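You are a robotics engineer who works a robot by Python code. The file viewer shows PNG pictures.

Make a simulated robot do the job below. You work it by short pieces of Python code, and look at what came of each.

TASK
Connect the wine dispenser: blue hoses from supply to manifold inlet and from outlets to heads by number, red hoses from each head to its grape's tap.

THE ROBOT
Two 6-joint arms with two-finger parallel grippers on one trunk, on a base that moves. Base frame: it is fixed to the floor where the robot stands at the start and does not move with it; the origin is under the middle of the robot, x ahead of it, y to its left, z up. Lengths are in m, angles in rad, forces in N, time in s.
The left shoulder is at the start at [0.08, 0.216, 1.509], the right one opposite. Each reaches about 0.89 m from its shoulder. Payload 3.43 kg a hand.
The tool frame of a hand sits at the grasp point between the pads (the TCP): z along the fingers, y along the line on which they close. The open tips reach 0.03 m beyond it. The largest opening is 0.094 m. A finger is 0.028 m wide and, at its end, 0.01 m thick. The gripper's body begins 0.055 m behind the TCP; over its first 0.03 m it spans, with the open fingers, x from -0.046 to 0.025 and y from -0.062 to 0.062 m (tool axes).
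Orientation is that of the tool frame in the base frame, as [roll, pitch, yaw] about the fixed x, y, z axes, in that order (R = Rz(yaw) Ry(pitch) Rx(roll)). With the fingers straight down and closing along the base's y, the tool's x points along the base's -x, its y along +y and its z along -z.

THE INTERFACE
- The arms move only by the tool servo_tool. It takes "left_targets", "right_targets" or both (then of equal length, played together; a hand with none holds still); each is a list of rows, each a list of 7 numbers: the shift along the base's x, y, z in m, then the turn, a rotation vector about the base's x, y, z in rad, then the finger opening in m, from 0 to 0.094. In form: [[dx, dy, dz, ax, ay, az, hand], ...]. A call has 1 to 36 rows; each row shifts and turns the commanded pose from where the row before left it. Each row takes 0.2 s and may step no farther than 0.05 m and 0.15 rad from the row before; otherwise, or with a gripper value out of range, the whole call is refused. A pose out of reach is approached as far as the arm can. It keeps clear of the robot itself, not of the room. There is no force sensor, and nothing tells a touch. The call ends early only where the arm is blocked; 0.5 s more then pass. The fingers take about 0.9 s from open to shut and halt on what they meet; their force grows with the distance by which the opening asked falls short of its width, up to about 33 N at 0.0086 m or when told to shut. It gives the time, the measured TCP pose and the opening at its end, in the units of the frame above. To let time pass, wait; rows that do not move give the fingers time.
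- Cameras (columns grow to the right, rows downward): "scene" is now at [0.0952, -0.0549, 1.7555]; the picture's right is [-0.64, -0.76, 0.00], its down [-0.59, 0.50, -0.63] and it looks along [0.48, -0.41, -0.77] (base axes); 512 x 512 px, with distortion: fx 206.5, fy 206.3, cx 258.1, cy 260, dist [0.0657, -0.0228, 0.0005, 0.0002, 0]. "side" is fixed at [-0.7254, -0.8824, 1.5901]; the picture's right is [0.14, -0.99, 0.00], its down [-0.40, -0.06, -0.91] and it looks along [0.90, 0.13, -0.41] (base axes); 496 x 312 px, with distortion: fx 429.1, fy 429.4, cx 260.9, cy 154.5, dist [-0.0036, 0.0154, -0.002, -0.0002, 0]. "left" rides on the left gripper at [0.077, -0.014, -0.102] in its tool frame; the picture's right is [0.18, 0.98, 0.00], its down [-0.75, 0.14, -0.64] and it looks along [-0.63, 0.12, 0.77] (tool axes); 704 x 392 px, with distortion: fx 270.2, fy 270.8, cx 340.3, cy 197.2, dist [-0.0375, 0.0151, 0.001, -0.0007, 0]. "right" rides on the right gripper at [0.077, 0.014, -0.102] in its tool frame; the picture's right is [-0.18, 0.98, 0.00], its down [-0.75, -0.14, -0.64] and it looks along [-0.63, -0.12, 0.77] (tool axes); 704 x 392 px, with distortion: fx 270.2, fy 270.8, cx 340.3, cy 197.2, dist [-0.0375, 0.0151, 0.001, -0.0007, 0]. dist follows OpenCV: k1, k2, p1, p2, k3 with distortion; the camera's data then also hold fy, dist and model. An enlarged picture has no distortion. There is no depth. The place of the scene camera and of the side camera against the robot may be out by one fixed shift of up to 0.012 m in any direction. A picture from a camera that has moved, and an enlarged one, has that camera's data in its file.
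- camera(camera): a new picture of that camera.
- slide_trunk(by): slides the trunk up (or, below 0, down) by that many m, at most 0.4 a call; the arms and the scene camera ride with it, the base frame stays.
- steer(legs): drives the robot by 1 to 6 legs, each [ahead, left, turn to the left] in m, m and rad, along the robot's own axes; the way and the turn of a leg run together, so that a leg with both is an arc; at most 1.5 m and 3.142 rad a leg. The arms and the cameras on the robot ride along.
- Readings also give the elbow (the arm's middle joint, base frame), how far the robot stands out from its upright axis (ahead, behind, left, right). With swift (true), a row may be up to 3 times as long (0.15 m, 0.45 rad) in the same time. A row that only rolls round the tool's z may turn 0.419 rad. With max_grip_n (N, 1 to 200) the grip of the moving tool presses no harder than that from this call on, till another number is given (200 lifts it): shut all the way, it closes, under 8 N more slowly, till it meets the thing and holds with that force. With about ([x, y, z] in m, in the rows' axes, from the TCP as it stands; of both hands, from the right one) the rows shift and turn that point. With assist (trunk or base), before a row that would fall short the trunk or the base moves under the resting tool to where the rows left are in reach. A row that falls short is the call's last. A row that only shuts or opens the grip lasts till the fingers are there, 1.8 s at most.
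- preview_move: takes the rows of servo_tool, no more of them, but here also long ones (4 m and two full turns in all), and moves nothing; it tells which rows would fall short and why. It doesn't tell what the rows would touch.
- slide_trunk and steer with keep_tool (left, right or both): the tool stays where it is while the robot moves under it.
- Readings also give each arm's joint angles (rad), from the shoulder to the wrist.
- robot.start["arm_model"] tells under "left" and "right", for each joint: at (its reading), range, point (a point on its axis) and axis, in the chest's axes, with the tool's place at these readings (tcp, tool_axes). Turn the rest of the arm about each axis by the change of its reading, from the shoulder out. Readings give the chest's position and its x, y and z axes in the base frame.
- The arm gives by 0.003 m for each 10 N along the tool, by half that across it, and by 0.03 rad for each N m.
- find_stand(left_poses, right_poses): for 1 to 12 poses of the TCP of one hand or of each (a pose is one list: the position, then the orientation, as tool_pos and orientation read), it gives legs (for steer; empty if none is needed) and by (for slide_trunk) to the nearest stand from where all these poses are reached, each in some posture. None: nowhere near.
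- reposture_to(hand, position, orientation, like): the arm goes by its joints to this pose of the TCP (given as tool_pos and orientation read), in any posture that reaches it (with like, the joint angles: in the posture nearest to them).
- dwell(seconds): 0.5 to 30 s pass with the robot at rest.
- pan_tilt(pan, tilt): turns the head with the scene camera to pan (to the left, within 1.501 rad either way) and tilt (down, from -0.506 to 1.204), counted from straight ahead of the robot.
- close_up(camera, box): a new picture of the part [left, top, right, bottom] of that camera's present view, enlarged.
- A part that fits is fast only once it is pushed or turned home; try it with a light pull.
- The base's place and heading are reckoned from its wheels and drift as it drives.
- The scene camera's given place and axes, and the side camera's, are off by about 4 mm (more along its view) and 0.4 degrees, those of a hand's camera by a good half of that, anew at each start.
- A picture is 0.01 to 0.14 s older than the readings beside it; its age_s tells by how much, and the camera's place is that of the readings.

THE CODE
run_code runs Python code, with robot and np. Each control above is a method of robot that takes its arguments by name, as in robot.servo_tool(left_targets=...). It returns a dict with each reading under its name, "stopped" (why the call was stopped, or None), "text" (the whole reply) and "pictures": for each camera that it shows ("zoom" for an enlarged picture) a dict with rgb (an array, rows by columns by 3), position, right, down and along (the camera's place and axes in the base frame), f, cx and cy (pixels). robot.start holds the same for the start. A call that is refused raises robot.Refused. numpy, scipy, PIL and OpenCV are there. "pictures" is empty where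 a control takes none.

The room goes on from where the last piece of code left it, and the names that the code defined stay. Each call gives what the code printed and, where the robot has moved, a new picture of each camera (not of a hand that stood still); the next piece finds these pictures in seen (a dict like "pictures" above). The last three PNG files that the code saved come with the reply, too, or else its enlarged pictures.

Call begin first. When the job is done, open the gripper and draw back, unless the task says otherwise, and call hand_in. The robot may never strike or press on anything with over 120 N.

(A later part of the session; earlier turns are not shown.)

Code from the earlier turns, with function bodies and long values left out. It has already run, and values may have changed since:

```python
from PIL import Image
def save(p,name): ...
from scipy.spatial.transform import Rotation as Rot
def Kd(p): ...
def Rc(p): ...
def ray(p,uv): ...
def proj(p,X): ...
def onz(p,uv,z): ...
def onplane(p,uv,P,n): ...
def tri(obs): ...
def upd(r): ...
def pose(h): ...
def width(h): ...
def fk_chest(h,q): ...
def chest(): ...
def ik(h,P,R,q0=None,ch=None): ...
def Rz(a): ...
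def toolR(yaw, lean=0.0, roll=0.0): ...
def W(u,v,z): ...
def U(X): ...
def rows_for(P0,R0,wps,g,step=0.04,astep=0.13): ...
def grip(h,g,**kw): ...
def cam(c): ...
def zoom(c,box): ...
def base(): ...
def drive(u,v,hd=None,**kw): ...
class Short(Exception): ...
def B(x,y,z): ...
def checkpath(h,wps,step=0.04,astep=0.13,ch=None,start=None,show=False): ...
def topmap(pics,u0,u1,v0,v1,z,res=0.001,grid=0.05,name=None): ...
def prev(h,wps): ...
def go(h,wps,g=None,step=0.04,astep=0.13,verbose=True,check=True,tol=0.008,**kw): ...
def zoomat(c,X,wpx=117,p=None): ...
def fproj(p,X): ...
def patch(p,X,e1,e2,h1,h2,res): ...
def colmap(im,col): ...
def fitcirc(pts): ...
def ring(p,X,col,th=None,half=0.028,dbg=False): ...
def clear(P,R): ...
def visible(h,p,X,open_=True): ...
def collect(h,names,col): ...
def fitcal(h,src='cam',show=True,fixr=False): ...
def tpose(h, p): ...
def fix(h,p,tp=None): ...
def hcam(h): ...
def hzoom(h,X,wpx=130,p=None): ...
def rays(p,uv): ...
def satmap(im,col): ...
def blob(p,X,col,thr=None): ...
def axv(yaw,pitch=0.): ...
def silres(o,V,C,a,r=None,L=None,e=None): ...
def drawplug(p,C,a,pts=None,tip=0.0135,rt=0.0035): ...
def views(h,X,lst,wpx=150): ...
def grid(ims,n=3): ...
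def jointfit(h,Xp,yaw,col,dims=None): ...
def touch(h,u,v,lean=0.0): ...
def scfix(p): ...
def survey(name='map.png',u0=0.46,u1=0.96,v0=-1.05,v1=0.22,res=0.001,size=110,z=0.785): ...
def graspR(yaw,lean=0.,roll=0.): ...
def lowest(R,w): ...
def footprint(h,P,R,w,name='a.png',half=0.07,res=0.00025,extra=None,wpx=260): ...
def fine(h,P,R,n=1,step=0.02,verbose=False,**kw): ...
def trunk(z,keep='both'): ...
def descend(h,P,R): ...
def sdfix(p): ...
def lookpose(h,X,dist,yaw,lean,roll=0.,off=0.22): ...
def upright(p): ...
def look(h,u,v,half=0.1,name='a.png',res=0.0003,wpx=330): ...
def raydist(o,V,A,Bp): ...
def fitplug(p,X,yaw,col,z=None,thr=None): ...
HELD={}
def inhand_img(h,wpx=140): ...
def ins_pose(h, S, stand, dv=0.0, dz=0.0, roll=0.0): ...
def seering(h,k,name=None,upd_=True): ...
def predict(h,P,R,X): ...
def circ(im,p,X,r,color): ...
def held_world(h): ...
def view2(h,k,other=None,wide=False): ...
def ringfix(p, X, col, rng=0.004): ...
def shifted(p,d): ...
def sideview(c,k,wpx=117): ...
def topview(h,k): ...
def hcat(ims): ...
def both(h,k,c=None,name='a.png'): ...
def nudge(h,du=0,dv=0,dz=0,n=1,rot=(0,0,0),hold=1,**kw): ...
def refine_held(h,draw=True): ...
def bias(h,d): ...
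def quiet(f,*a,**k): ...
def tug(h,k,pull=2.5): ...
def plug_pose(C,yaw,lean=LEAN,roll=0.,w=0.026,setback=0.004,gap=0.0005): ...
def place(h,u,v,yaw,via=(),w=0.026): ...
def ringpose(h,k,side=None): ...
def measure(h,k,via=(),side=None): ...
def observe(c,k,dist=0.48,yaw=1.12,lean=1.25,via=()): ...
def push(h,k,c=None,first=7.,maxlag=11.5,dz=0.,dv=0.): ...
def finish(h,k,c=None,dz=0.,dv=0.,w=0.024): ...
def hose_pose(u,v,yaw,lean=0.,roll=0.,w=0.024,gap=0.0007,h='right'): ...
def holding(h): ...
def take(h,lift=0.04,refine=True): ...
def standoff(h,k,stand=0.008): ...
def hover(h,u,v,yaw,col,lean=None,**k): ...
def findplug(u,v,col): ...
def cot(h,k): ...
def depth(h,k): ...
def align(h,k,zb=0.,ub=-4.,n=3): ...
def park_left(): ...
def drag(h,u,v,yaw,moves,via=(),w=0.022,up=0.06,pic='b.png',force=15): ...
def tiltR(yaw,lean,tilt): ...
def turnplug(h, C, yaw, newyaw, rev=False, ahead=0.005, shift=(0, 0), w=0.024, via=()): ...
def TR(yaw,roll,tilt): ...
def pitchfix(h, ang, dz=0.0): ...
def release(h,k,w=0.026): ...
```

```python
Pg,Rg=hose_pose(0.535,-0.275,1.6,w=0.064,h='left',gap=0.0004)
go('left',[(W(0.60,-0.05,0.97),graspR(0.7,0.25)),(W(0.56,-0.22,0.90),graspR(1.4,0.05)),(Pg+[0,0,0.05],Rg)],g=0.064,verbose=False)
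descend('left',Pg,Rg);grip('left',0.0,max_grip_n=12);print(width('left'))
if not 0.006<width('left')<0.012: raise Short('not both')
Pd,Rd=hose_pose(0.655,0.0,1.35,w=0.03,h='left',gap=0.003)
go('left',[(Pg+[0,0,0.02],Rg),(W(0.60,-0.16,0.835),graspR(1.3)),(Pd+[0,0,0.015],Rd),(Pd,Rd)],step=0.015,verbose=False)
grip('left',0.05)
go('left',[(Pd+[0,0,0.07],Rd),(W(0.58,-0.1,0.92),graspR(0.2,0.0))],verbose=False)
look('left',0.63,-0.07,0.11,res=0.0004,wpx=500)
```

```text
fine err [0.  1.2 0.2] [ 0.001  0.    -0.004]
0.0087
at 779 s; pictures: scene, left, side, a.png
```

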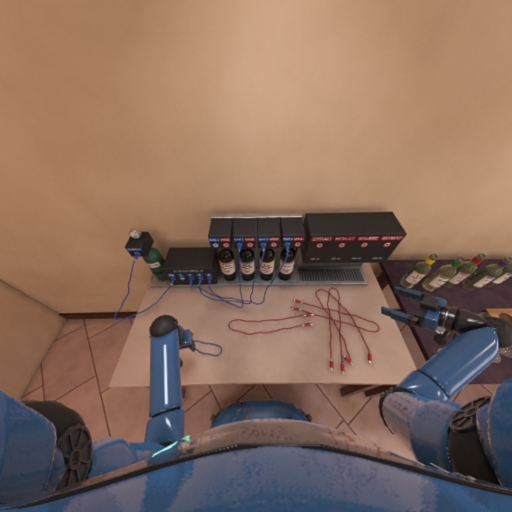

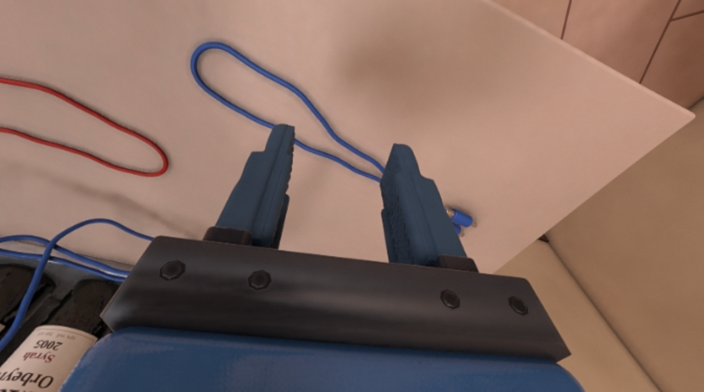

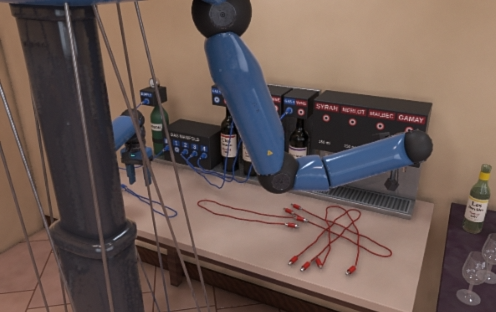

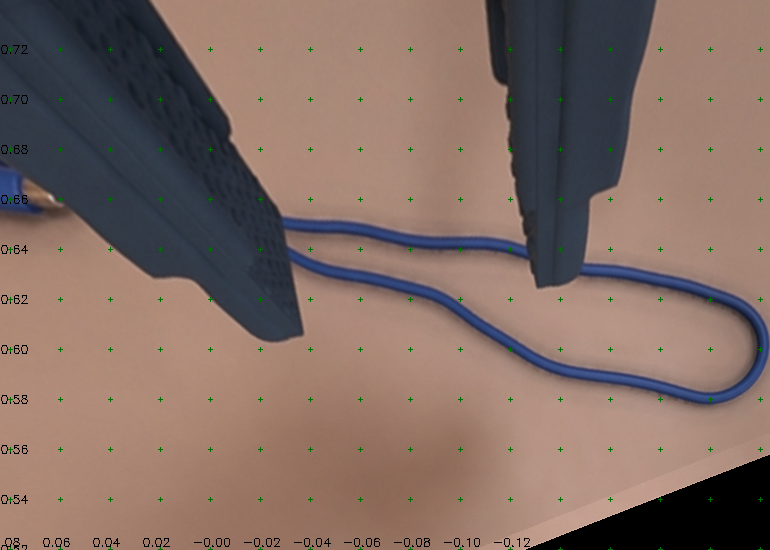

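```python
def spread(h,u,v,yaw,to=0.046,via=()):
    Pg,Rg=hose_pose(u,v,yaw,w=0.0,gap=0.001,h=h)
    go(h,list(via)+[(Pg+[0,0,0.04],Rg)],g=0.0,verbose=False);grip(h,0.0)
    descend(h,Pg,Rg)
    for g in np.arange(0.012,to,0.012).tolist()+[to]: grip(h,float(g))
    grip(h,0.03);go(h,[(Pg+[0,0,0.07],Rg)],verbose=False)
spread('left',0.614,-0.136,1.3,0.048)
go('left',[(W(0.60,-0.3,0.98),graspR(0.0,0.3))],verbose=False)
m,_=survey(v0=-0.3,v1=0.22,u0=0.5,u1=0.8)
```

```text
fine err [-0.5  0.3  0.3] [ 0.005 -0.003 -0.004]
at 792 s; pictures: scene, left, side, map.png
```

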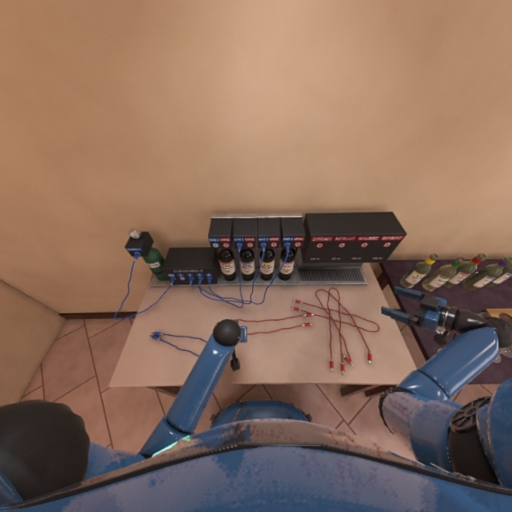

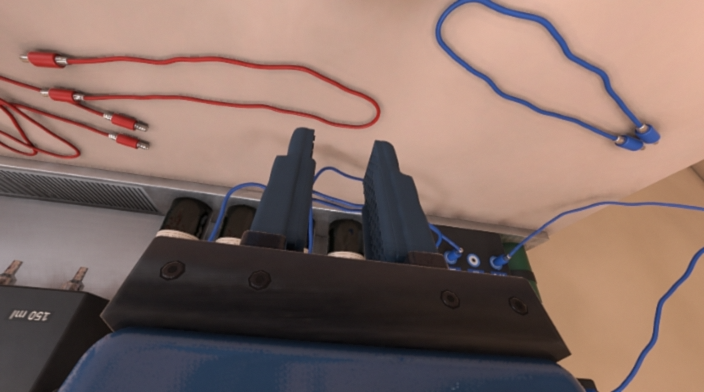

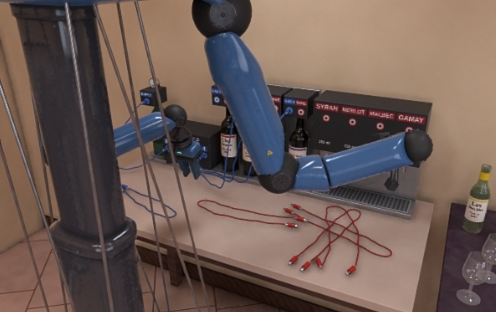

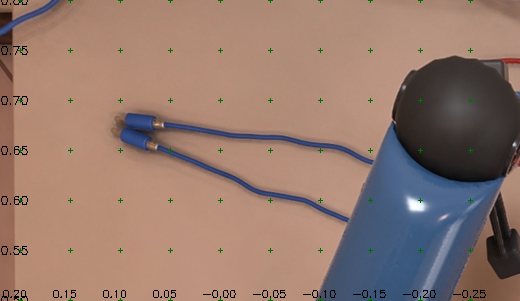

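```python
spread('left',0.652,0.014,1.3,0.055,via=[(W(0.62,-0.1,0.92),graspR(0.8,0.1))])
go('left',[(W(0.60,-0.3,0.98),graspR(0.0,0.3))],verbose=False)
m,_=survey(v0=-0.3,v1=0.22,u0=0.5,u1=0.8)
```

```text
fine err [-1.  -0.8  0.8] [-0.001  0.001  0.007]
at 807 s; pictures: scene, side, map.png
```

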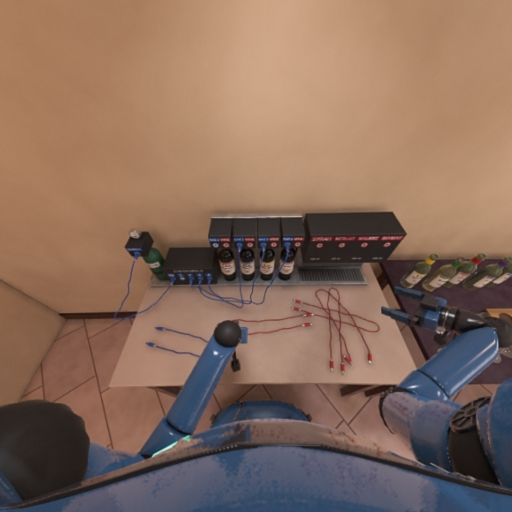

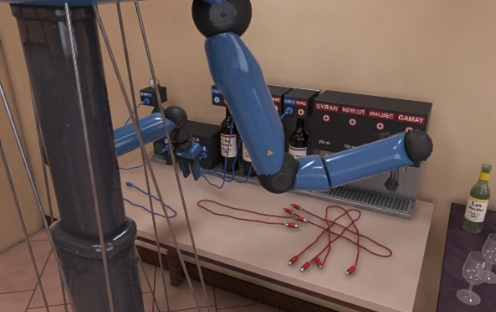

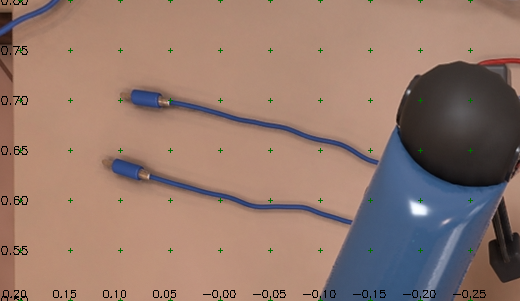

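```python
hover('left',0.702,0.074,1.42,'b',via=[(W(0.63,-0.05,0.93),graspR(0.8,0.15))])
take('left')
go('left',[(W(0.74,0.03,0.89),graspR(0.8,0.15))],step=0.02,astep=0.1,verbose=False)
trunk(1.37,keep='left')
go('left',[(W(0.81,-0.005,0.895),graspR(0,0.15))],step=0.02,astep=0.1,verbose=False)
standoff('left','m1')
observe('right','m1',dist=0.70,yaw=1.05,lean=1.02)
align('left','m1',zb=-0.4)
both('left','m1','right')
```

```text
plug [0.7031 0.0692 0.7887] 1.428 med 0.132 reach None c [-0.0055 -0.      0.0259]
grasp err [-1.1 -0.6  0.6]
width 0.0135 c [-0.0064  0.      0.0266] lean 0.151
held shift y,up mm -0.27 0.72 res 0.03
held shift y,up mm -0.09 -0.0 res 0.02
chest 1.3739 [0.7414 0.029  0.8901] [ 0.6619 -0.8468  0.9802]
fine err [-0.9 -0.4  0. ] [-0.    -0.005 -0.004]
observer [ 0.6543 -0.4732  1.1055] [0.2   0.285]
align (-8.8 -1.5 0.3) (-4.1 0.8 -0.6) (-4.1 0.8 -0.9) (-4.3 -1.3 -0.3)
left ring shift [0.  0.9 0.3] score 27.4 tip-ring mm [-4.8 -1.3  0.2]
right ring shift [-0.  -1.9  0.9] score 39.4
at 828 s; pictures: scene, right, left, side, b.png, a.png
```

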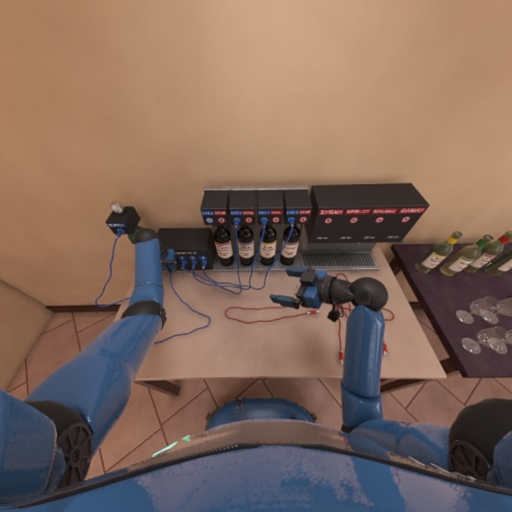

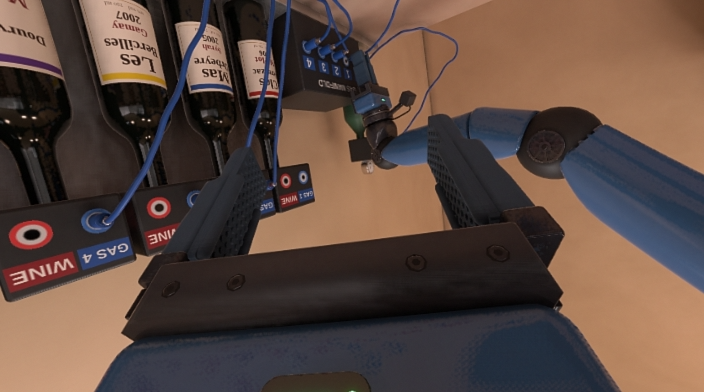

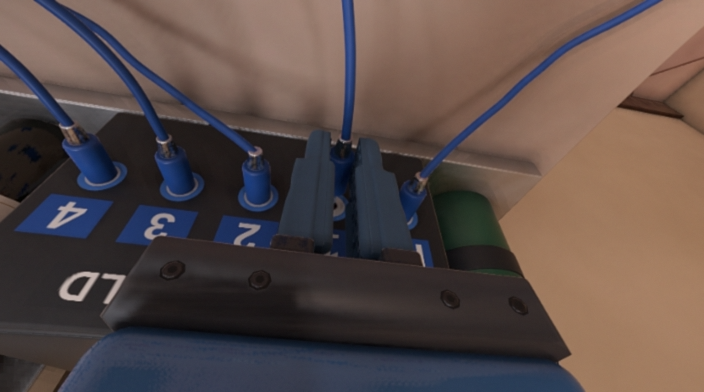

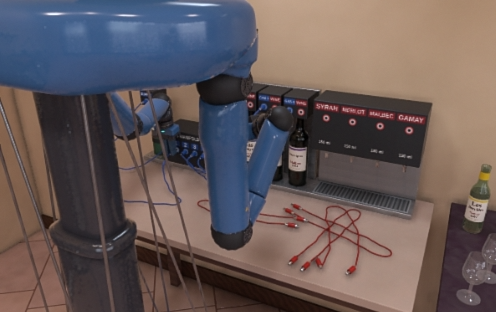

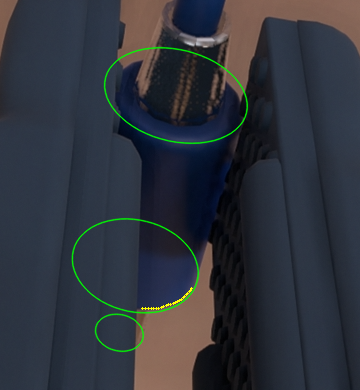

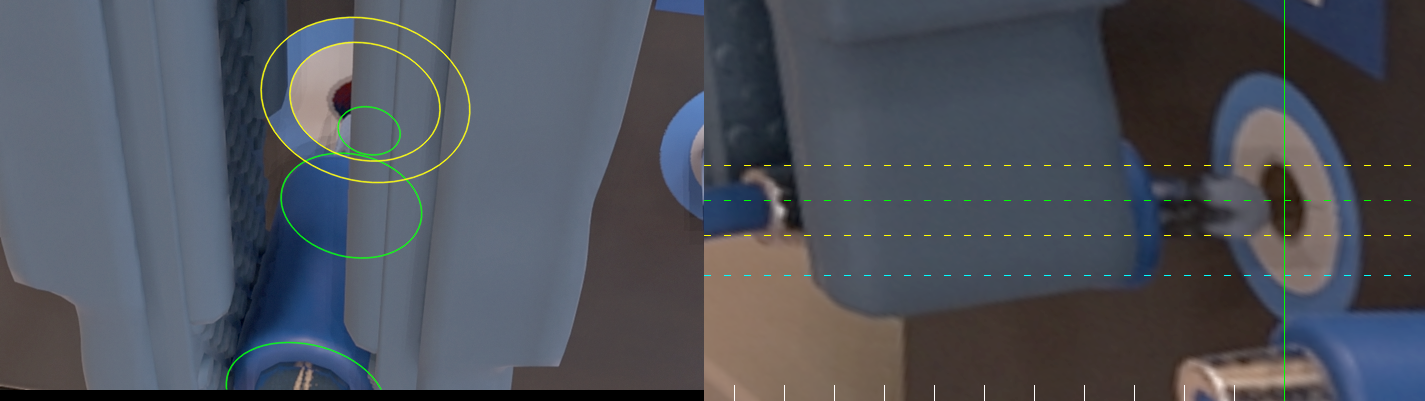

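```python
nudge('left',0,1.0,0);print(quiet(topview,'left','m1')[1])
finish('left','m1','right')
go('left',[(W(0.76,-0.05,1.02),graspR(0,0.4)),(W(0.66,-0.3,1.06),graspR(0,0.6))],verbose=False)
go('right',[(W(0.66,-0.8,1.08),graspR(0.8,1.1))],verbose=False)
m,_=survey(v0=-0.3)
```

```text
[-4.2195 -0.1994 -0.6529]
7:1.7(lag 0.1) 12:6.1(lag 1.4) 16:7.3(lag 4.6) 19:8.2(lag 5.3) 22:12.6(lag 4.5) 24:12.5(lag 6.5) off [13.3 -0.  -0.7] w 0.0135
tug: depth home 12.5 pulled 12.6 neutral 12.6
at 843 s; pictures: scene, right, left, side, a.png, map.png
```

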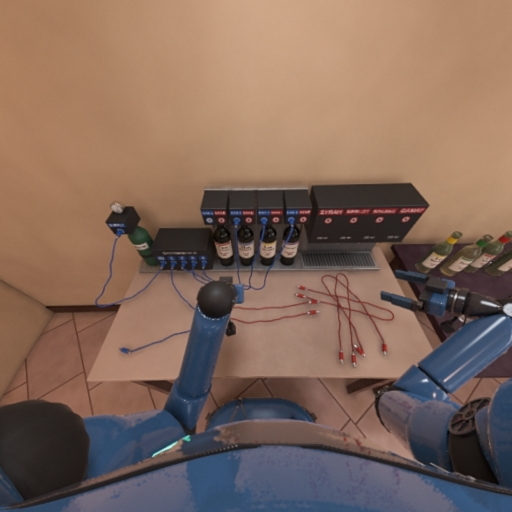

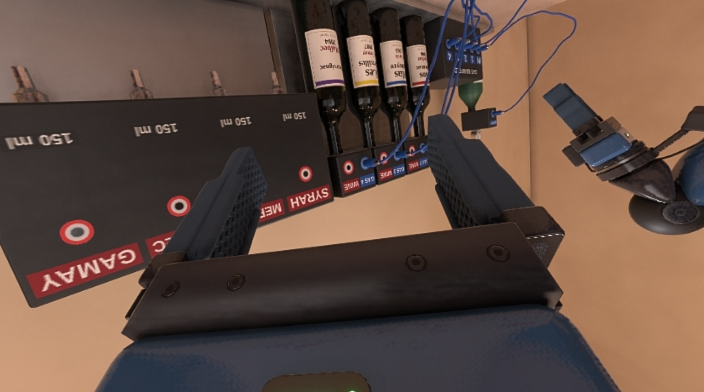

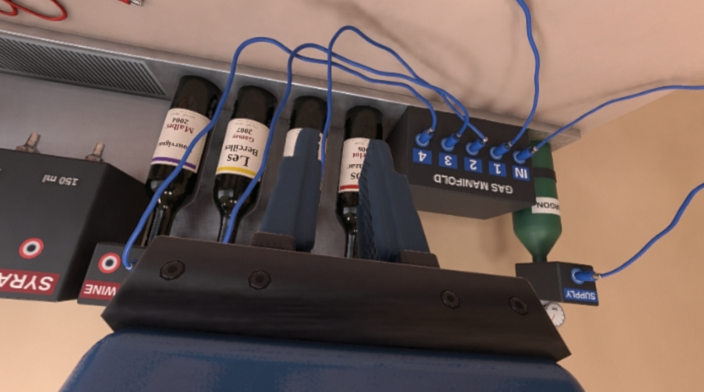

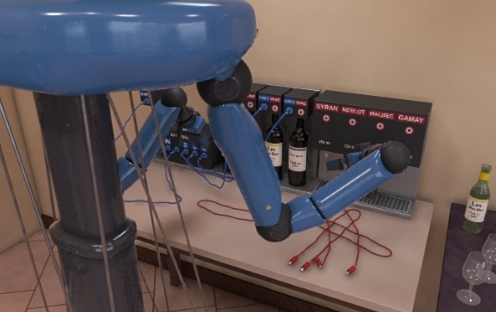

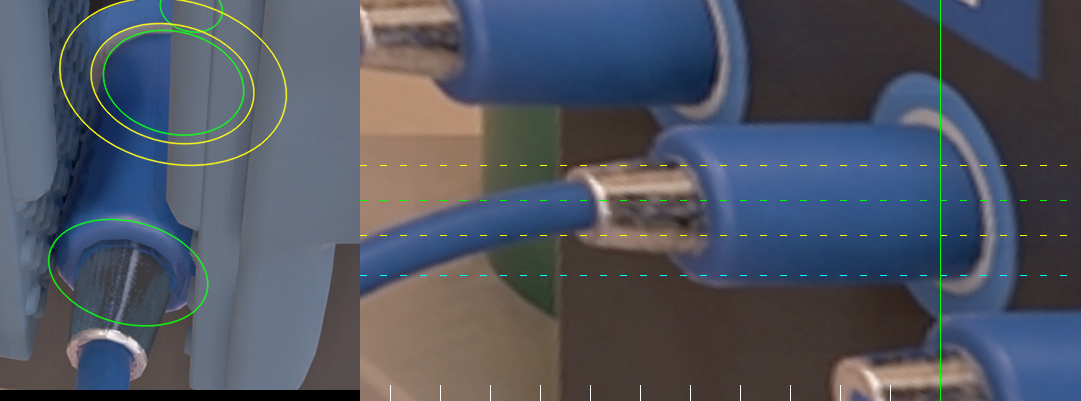

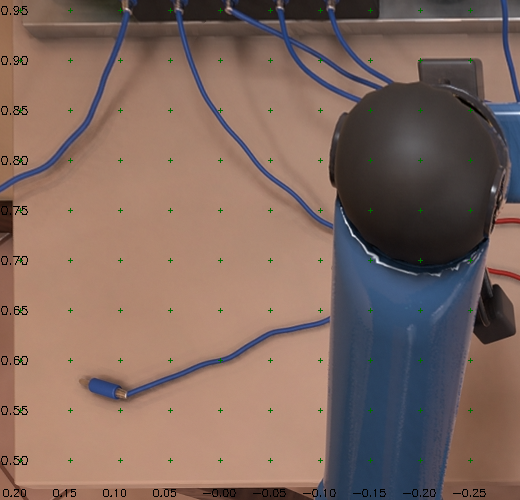

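```python
trunk(1.509)
hover('left',0.573,0.117,1.2,'b',via=[(W(0.62,0.0,0.98),graspR(0.6,0.3))])
take('left')
go('left',[(W(0.60,0.10,0.95),graspR(0.9,0.2)),(W(0.68,0.02,1.08),tiltR(0.5,0.15,0.25)),(W(0.78,-0.1,1.18),graspR(0.1,0.5)),(W(0.84,-0.2,1.16),graspR(0,0.3))],step=0.02,astep=0.1,verbose=False)
standoff('left','g1')
observe('right','g1',dist=0.58,yaw=1.12,lean=1.15)
align('left','g1',zb=-0.3)
both('left','g1','right')
```

```text
chest 1.5056 [ 0.6608 -0.3001  1.061 ] [ 0.6624 -0.8009  1.0808]
plug [0.5728 0.1114 0.7887] 1.275 med 0.154 reach None c [-0.0055  0.      0.0259]
grasp err [-0.8 -1.  -0.6]
width 0.0137 c [-0.0066  0.      0.0255] lean 0.151
held shift y,up mm -0.3 -0.9 res 0.04
held shift y,up mm 0.09 -0.0 res 0.02
fine err [ 0.1 -0.5  0.1] [ 0.004 -0.    -0.   ]
observer [ 0.7301 -0.6164  1.2578] [0.125 0.421]
align (-7.6 -1.0 0.3) (-4.2 0.9 -0.2) (-4.3 -0.1 -0.7)
left ring shift [ 0.   0.8 -0.3] score 25.9 tip-ring mm [-4.3 -0.1 -0.7]
right ring shift [-0.  -0.4  1.2] score 51.8
at 868 s; pictures: scene, right, left, side, b.png, a.png
```

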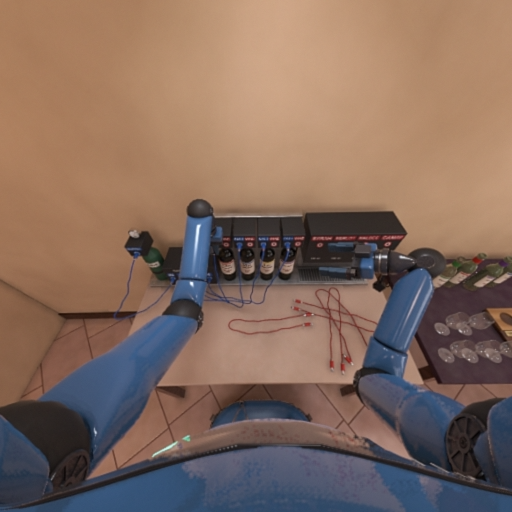

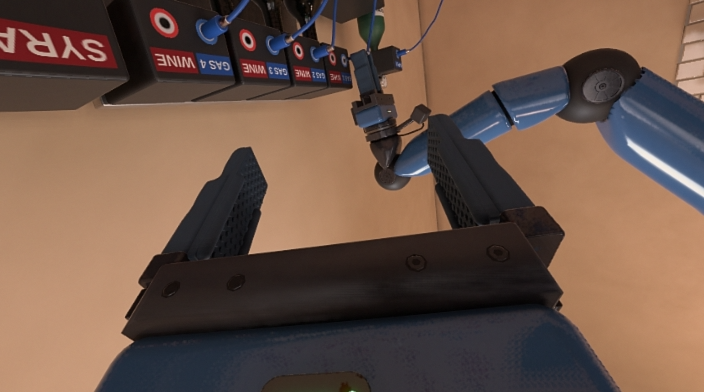

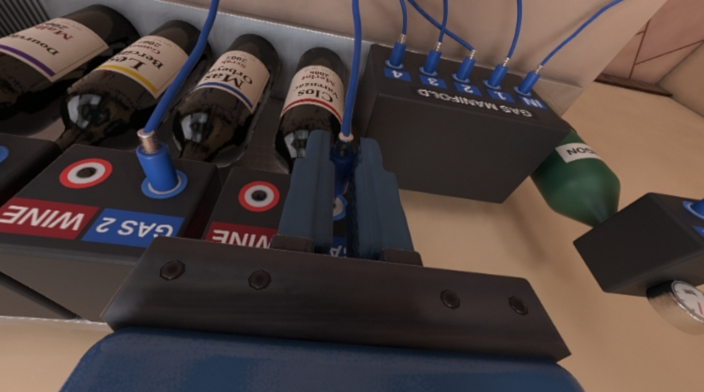

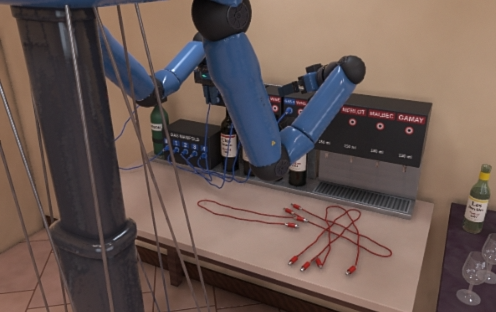

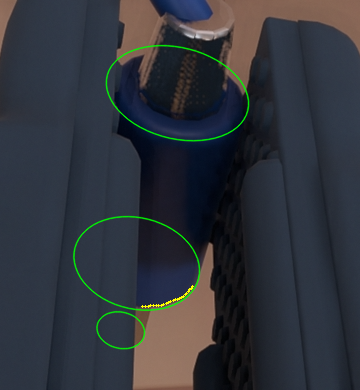

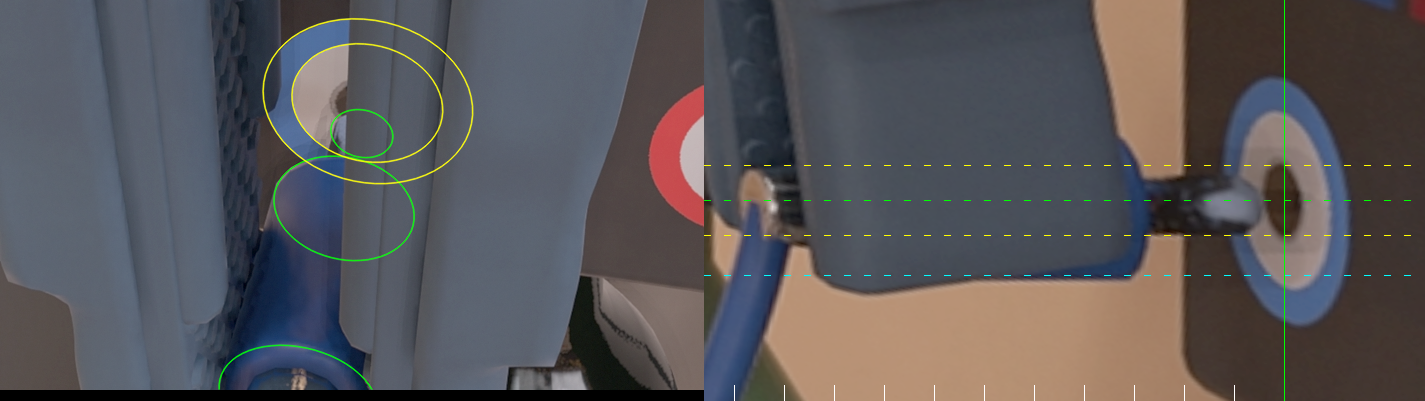

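```python
finish('left','g1','right',dz=0.4)
go('left',[(W(0.78,-0.15,1.2),graspR(0,0.55)),(W(0.70,-0.02,1.14),graspR(0,0.6)),(W(0.60,0.08,1.08),graspR(0,0.6))],verbose=False)
go('right',[(W(0.66,-0.85,1.15),graspR(0.6,1.0)),(W(0.56,-0.97,1.10),graspR(0.0,0.7))],verbose=False)
m,_=survey(v1=0.1)
```

```text
7:1.5(lag 0.8) 12:6.1(lag 1.6) 16:7.3(lag 4.9) 19:8.5(lag 6.6) 22:11.4(lag 6.0) 24:12.6(lag 7.4) 26:12.6(lag 8.9) off [12.7 -0.1 -0.1] w 0.0137
tug: depth home 12.6 pulled 12.6 neutral 12.6
at 884 s; pictures: scene, right, left, side, a.png, map.png
```

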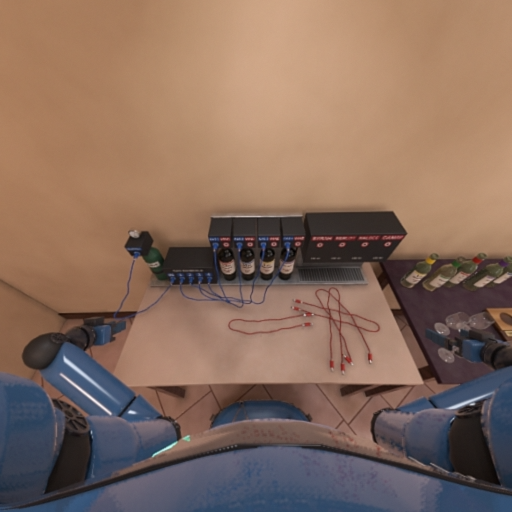

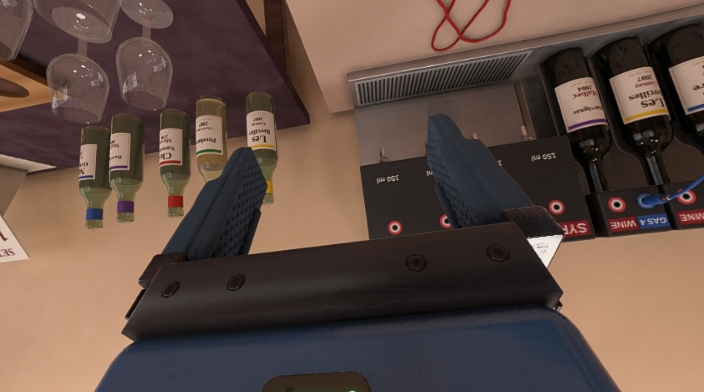

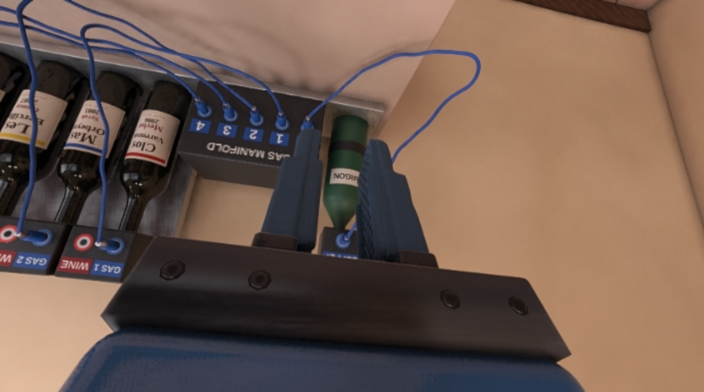

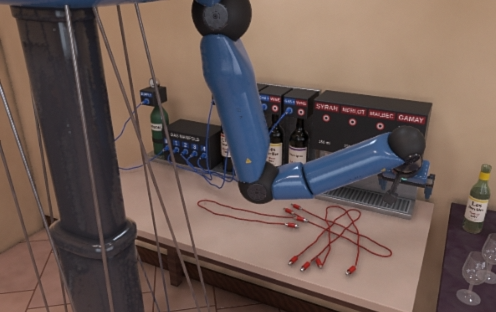

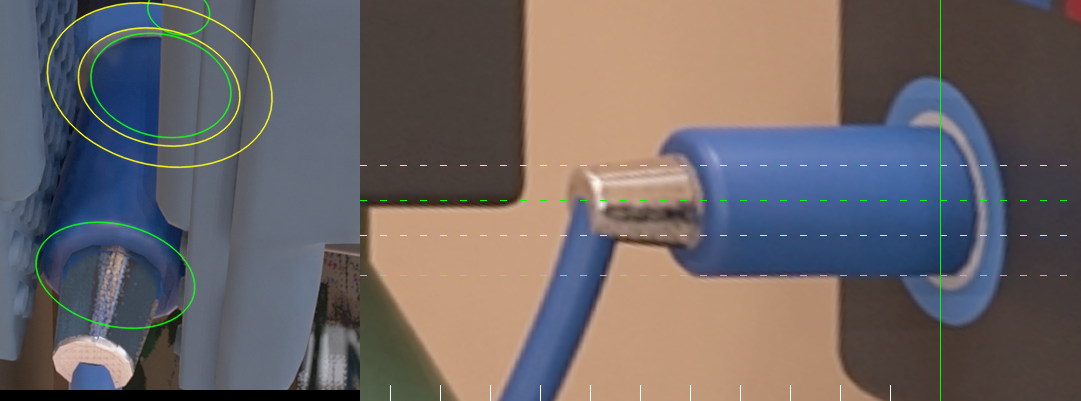

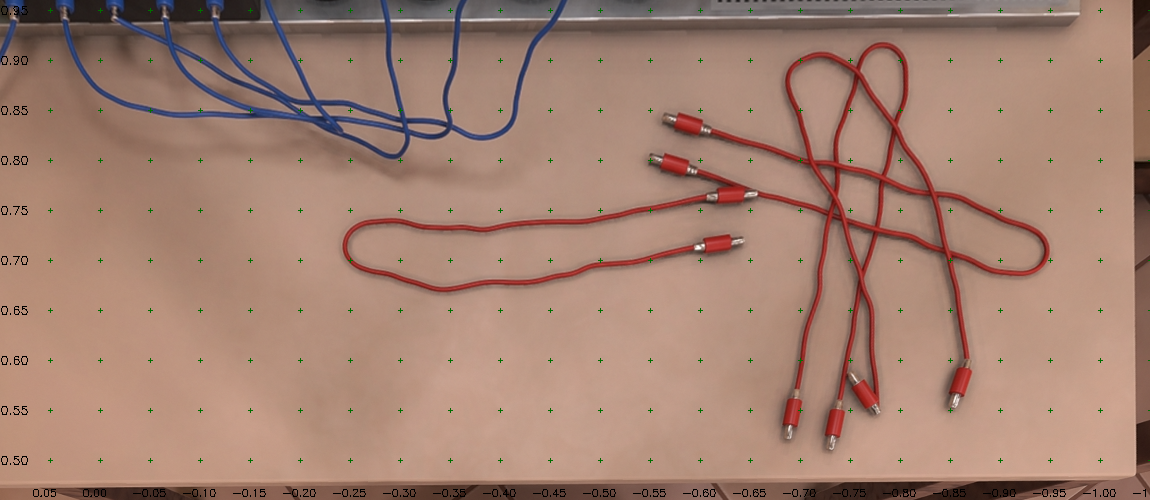

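```python
drag('left',0.715,-0.245,0.0,[(0,0.005,0.01,0),(-0.04,0.08,0.01,0.15),(-0.085,0.19,0.01,0.25),(-0.085,0.19,0.002,0.25)],via=[(W(0.64,-0.1,0.96),graspR(0,0.2))],w=0.024,pic=None)
go('left',[(W(0.60,0.08,1.05),graspR(0,0.5))],verbose=False)
m,_=survey(v1=0.1,v0=-0.75,u0=0.5,u1=0.88)
z=zoomat('scene',W(0.94,-0.385,0.98),100);save(z,'a.png')
```

```text
fine err [ 1.3 -0.4 -2. ] [ 0.002 -0.002 -0.007]
width 0.0044
at 899 s; pictures: scene, left, side, map.png, a.png
```

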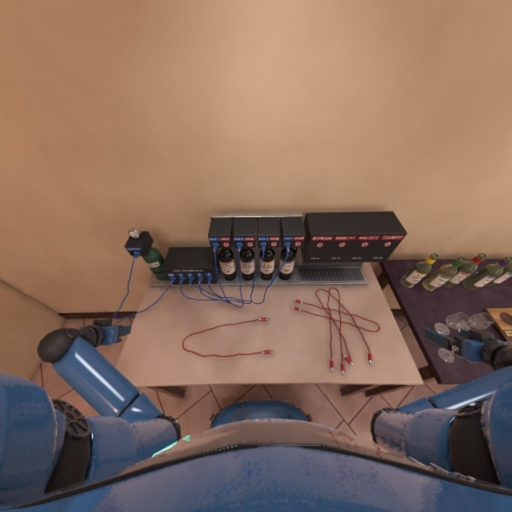

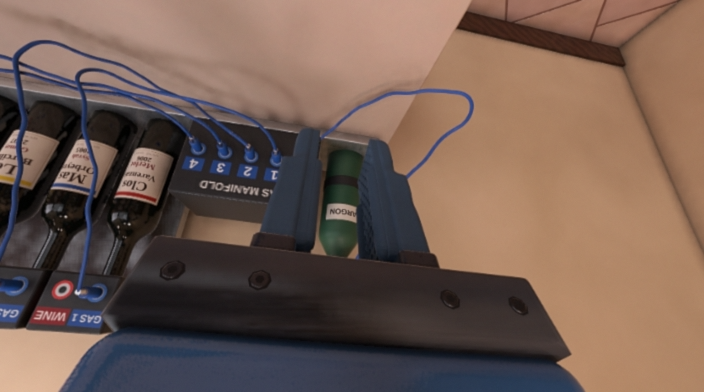

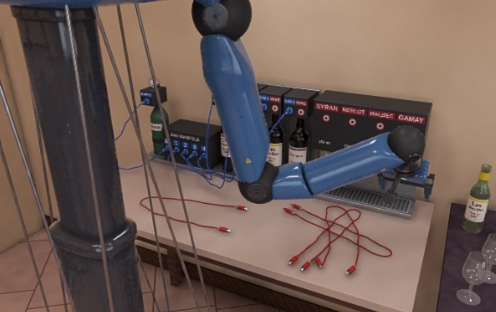

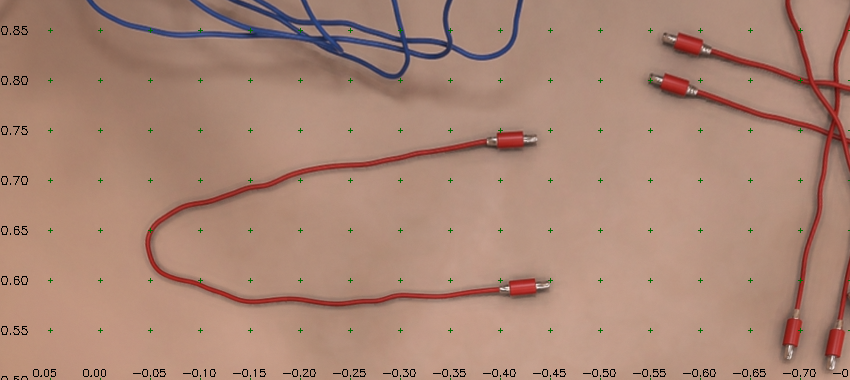

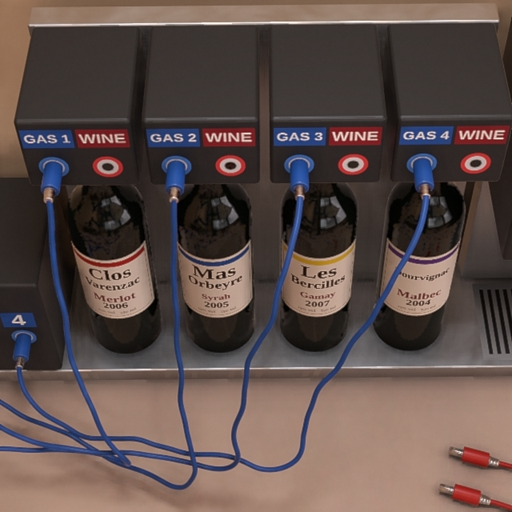

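```python
import inspect
survey()
```

```text
at 899 s; pictures: map.png
```

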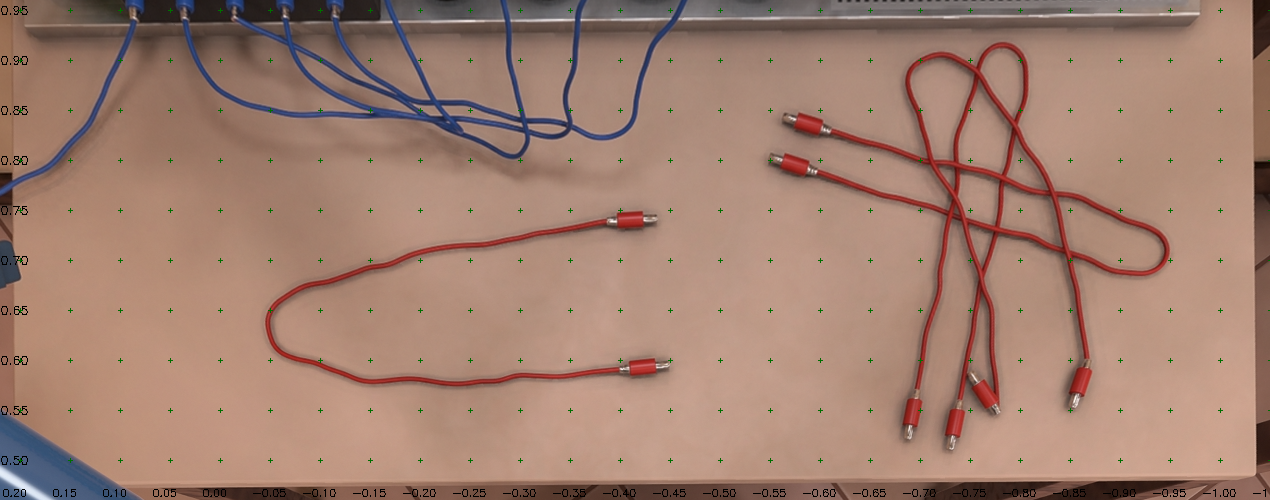

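```python
hover('left',0.741,-0.411,-1.52,'r',via=[(W(0.68,-0.2,1.0),graspR(-0.8,0.3))])
```

```text
plug [ 0.7389 -0.4089  0.7887] -1.518 med 0.107 reach None c [-0.0055 -0.      0.0259]
at 903 s; pictures: scene, left, side, a.png
```

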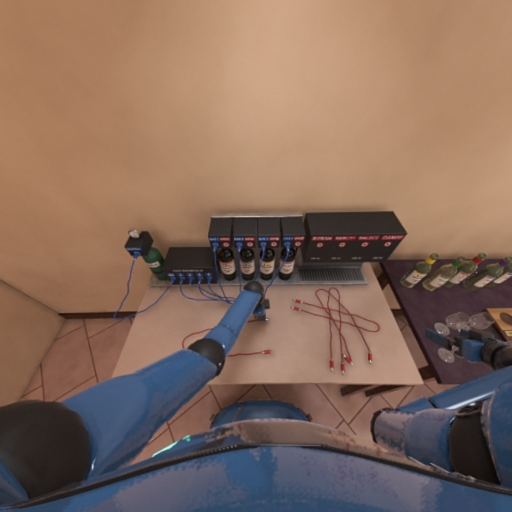

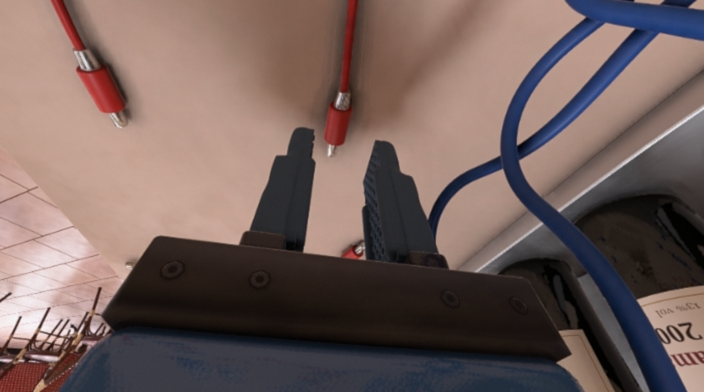

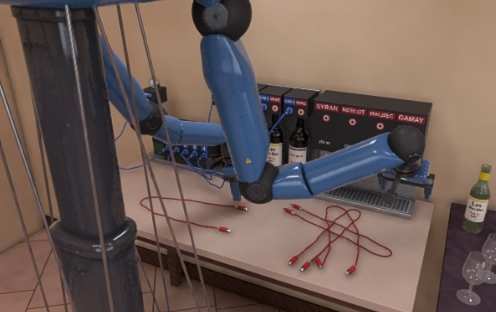

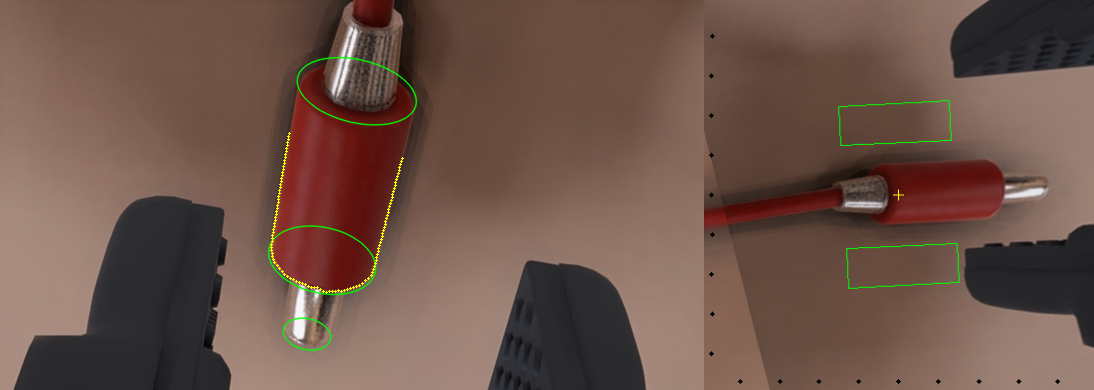

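```python
h='left'
ims=[]
for (u,v) in[(0.7389,-0.415),(0.593,-0.428)]:
    z=hzoom(h,W(u,v,0.7875),125)
    im=patch(z,W(u,v,0.7875),W(0,-1,0),W(-1,0,0),0.035,0.02,1e-4)
    ims.append(np.clip(255*(im/255.)**0.7,0,255).astype(np.uint8))
Image.fromarray(np.vstack(ims)).save('a.png')
```

```text
at 903 s; pictures: a.png
```

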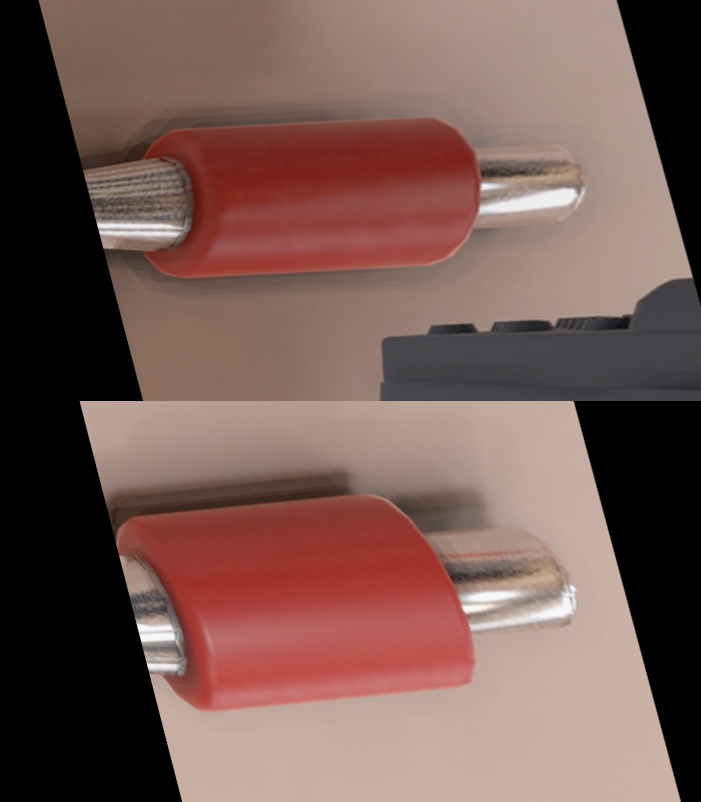

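```python
take('left')
```

```text
grasp err [-1.1 -2.1  0.5]
width 0.0137 c [-0.0032  0.      0.0259] lean 0.147
held shift y,up mm -0.56 1.56 res 0.02
held shift y,up mm -0.15 -0.03 res 0.03
at 907 s; pictures: scene, left, side, b.png
```

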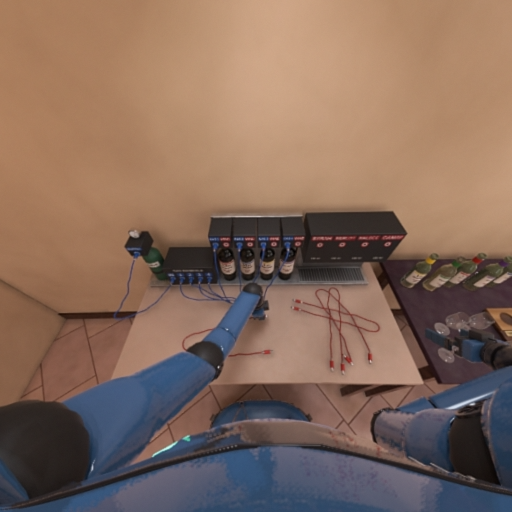

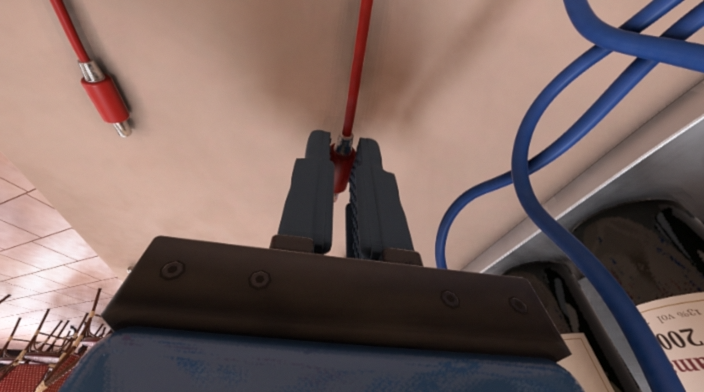

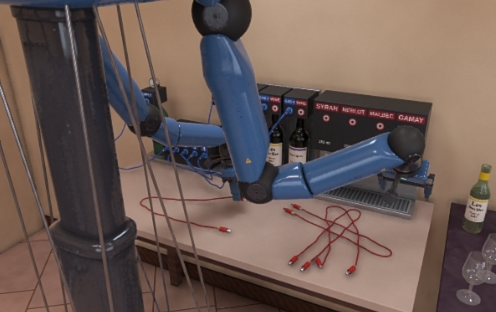

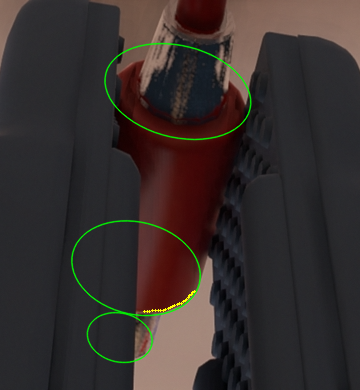

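```python
h='left'
go(h,[(W(0.70,-0.36,0.93),graspR(-1.1,0.15)),(W(0.69,-0.30,1.02),tiltR(-0.55,0.15,0.15)),(W(0.72,-0.26,1.09),tiltR(-0.1,0.15,0.25)),(W(0.79,-0.254,1.18),graspR(0,0.5)),(W(0.84,-0.254,1.16),graspR(0,0.3))],step=0.03,astep=0.1)
holding(h)
standoff(h,'w1')
observe('right','w1',dist=0.55,yaw=1.12,lean=1.15)
both(h,'w1','right')
```

```text
left at [ 0.8399 -0.2541  1.1597] err [-0.1 -0.1 -0.3] ang [ 0.001  0.003 -0.001] w 0.0137 q [-0.154, 0.473, 0.0, 1.723, -0.051, -1.901, 0.129]
fine err [ 1.   0.6 -0.2] [ 0.006 -0.001 -0.002]
observer [ 0.7425 -0.6335  1.2522] [0.112 0.416]
left ring shift [0.  0.5 0.2] score 25.9 tip-ring mm [-7.1  0.1 -0.5]
right ring shift [-0.  -0.1 -0.2] score 44.8
at 920 s; pictures: scene, right, left, side, a.png
```

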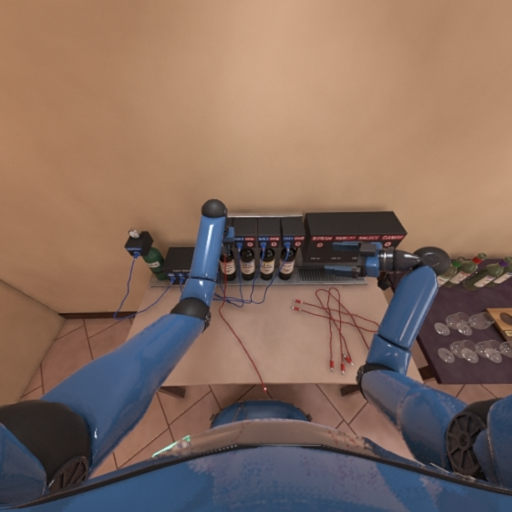

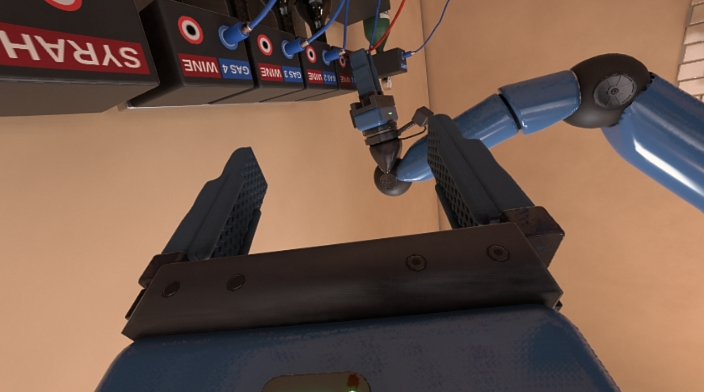

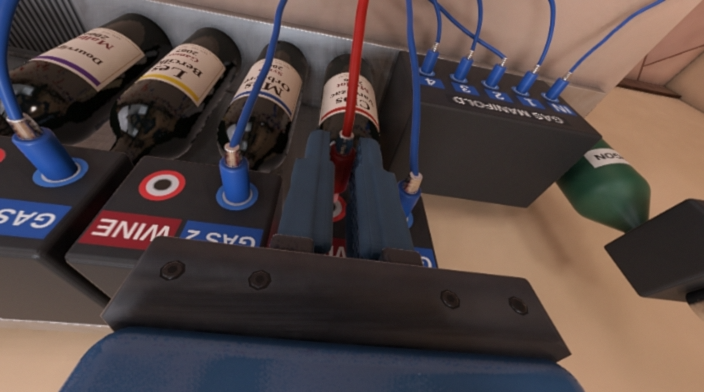

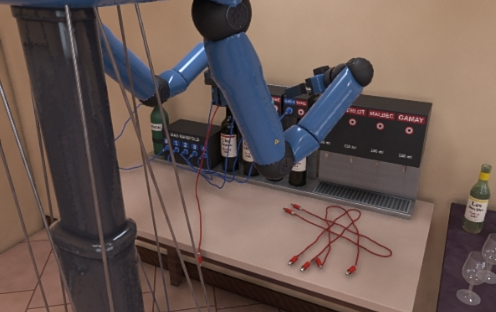

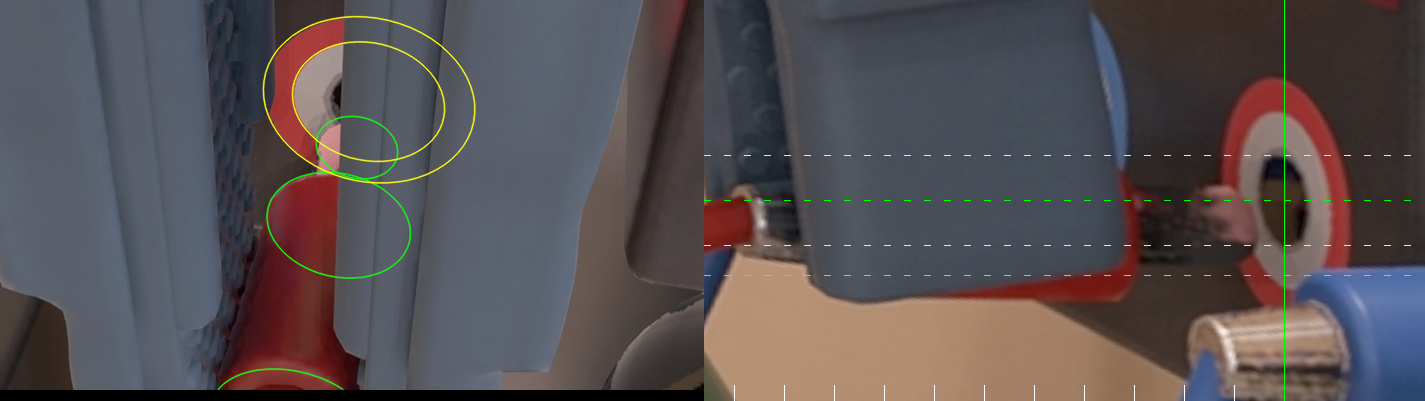

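```python
h='left';P,R=pose(h)
HELD[h]['c']=HELD[h]['c']+R.T@W(0.002,0,-0.0017)
nudge(h,0,0,2.0)
both(h,'w1','right')
z=zoomat('side',W(0.48,-0.38,0.78),70);Image.fromarray(z['rgb']).save('b.png')
```

```text
left ring shift [ 0.   0.  -0.2] score 26.4 tip-ring mm [-5.5  0.7  0.6]
right ring shift [-0.   0.3 -0.4] score 46.2
at 920 s; pictures: scene, side, a.png, b.png
```

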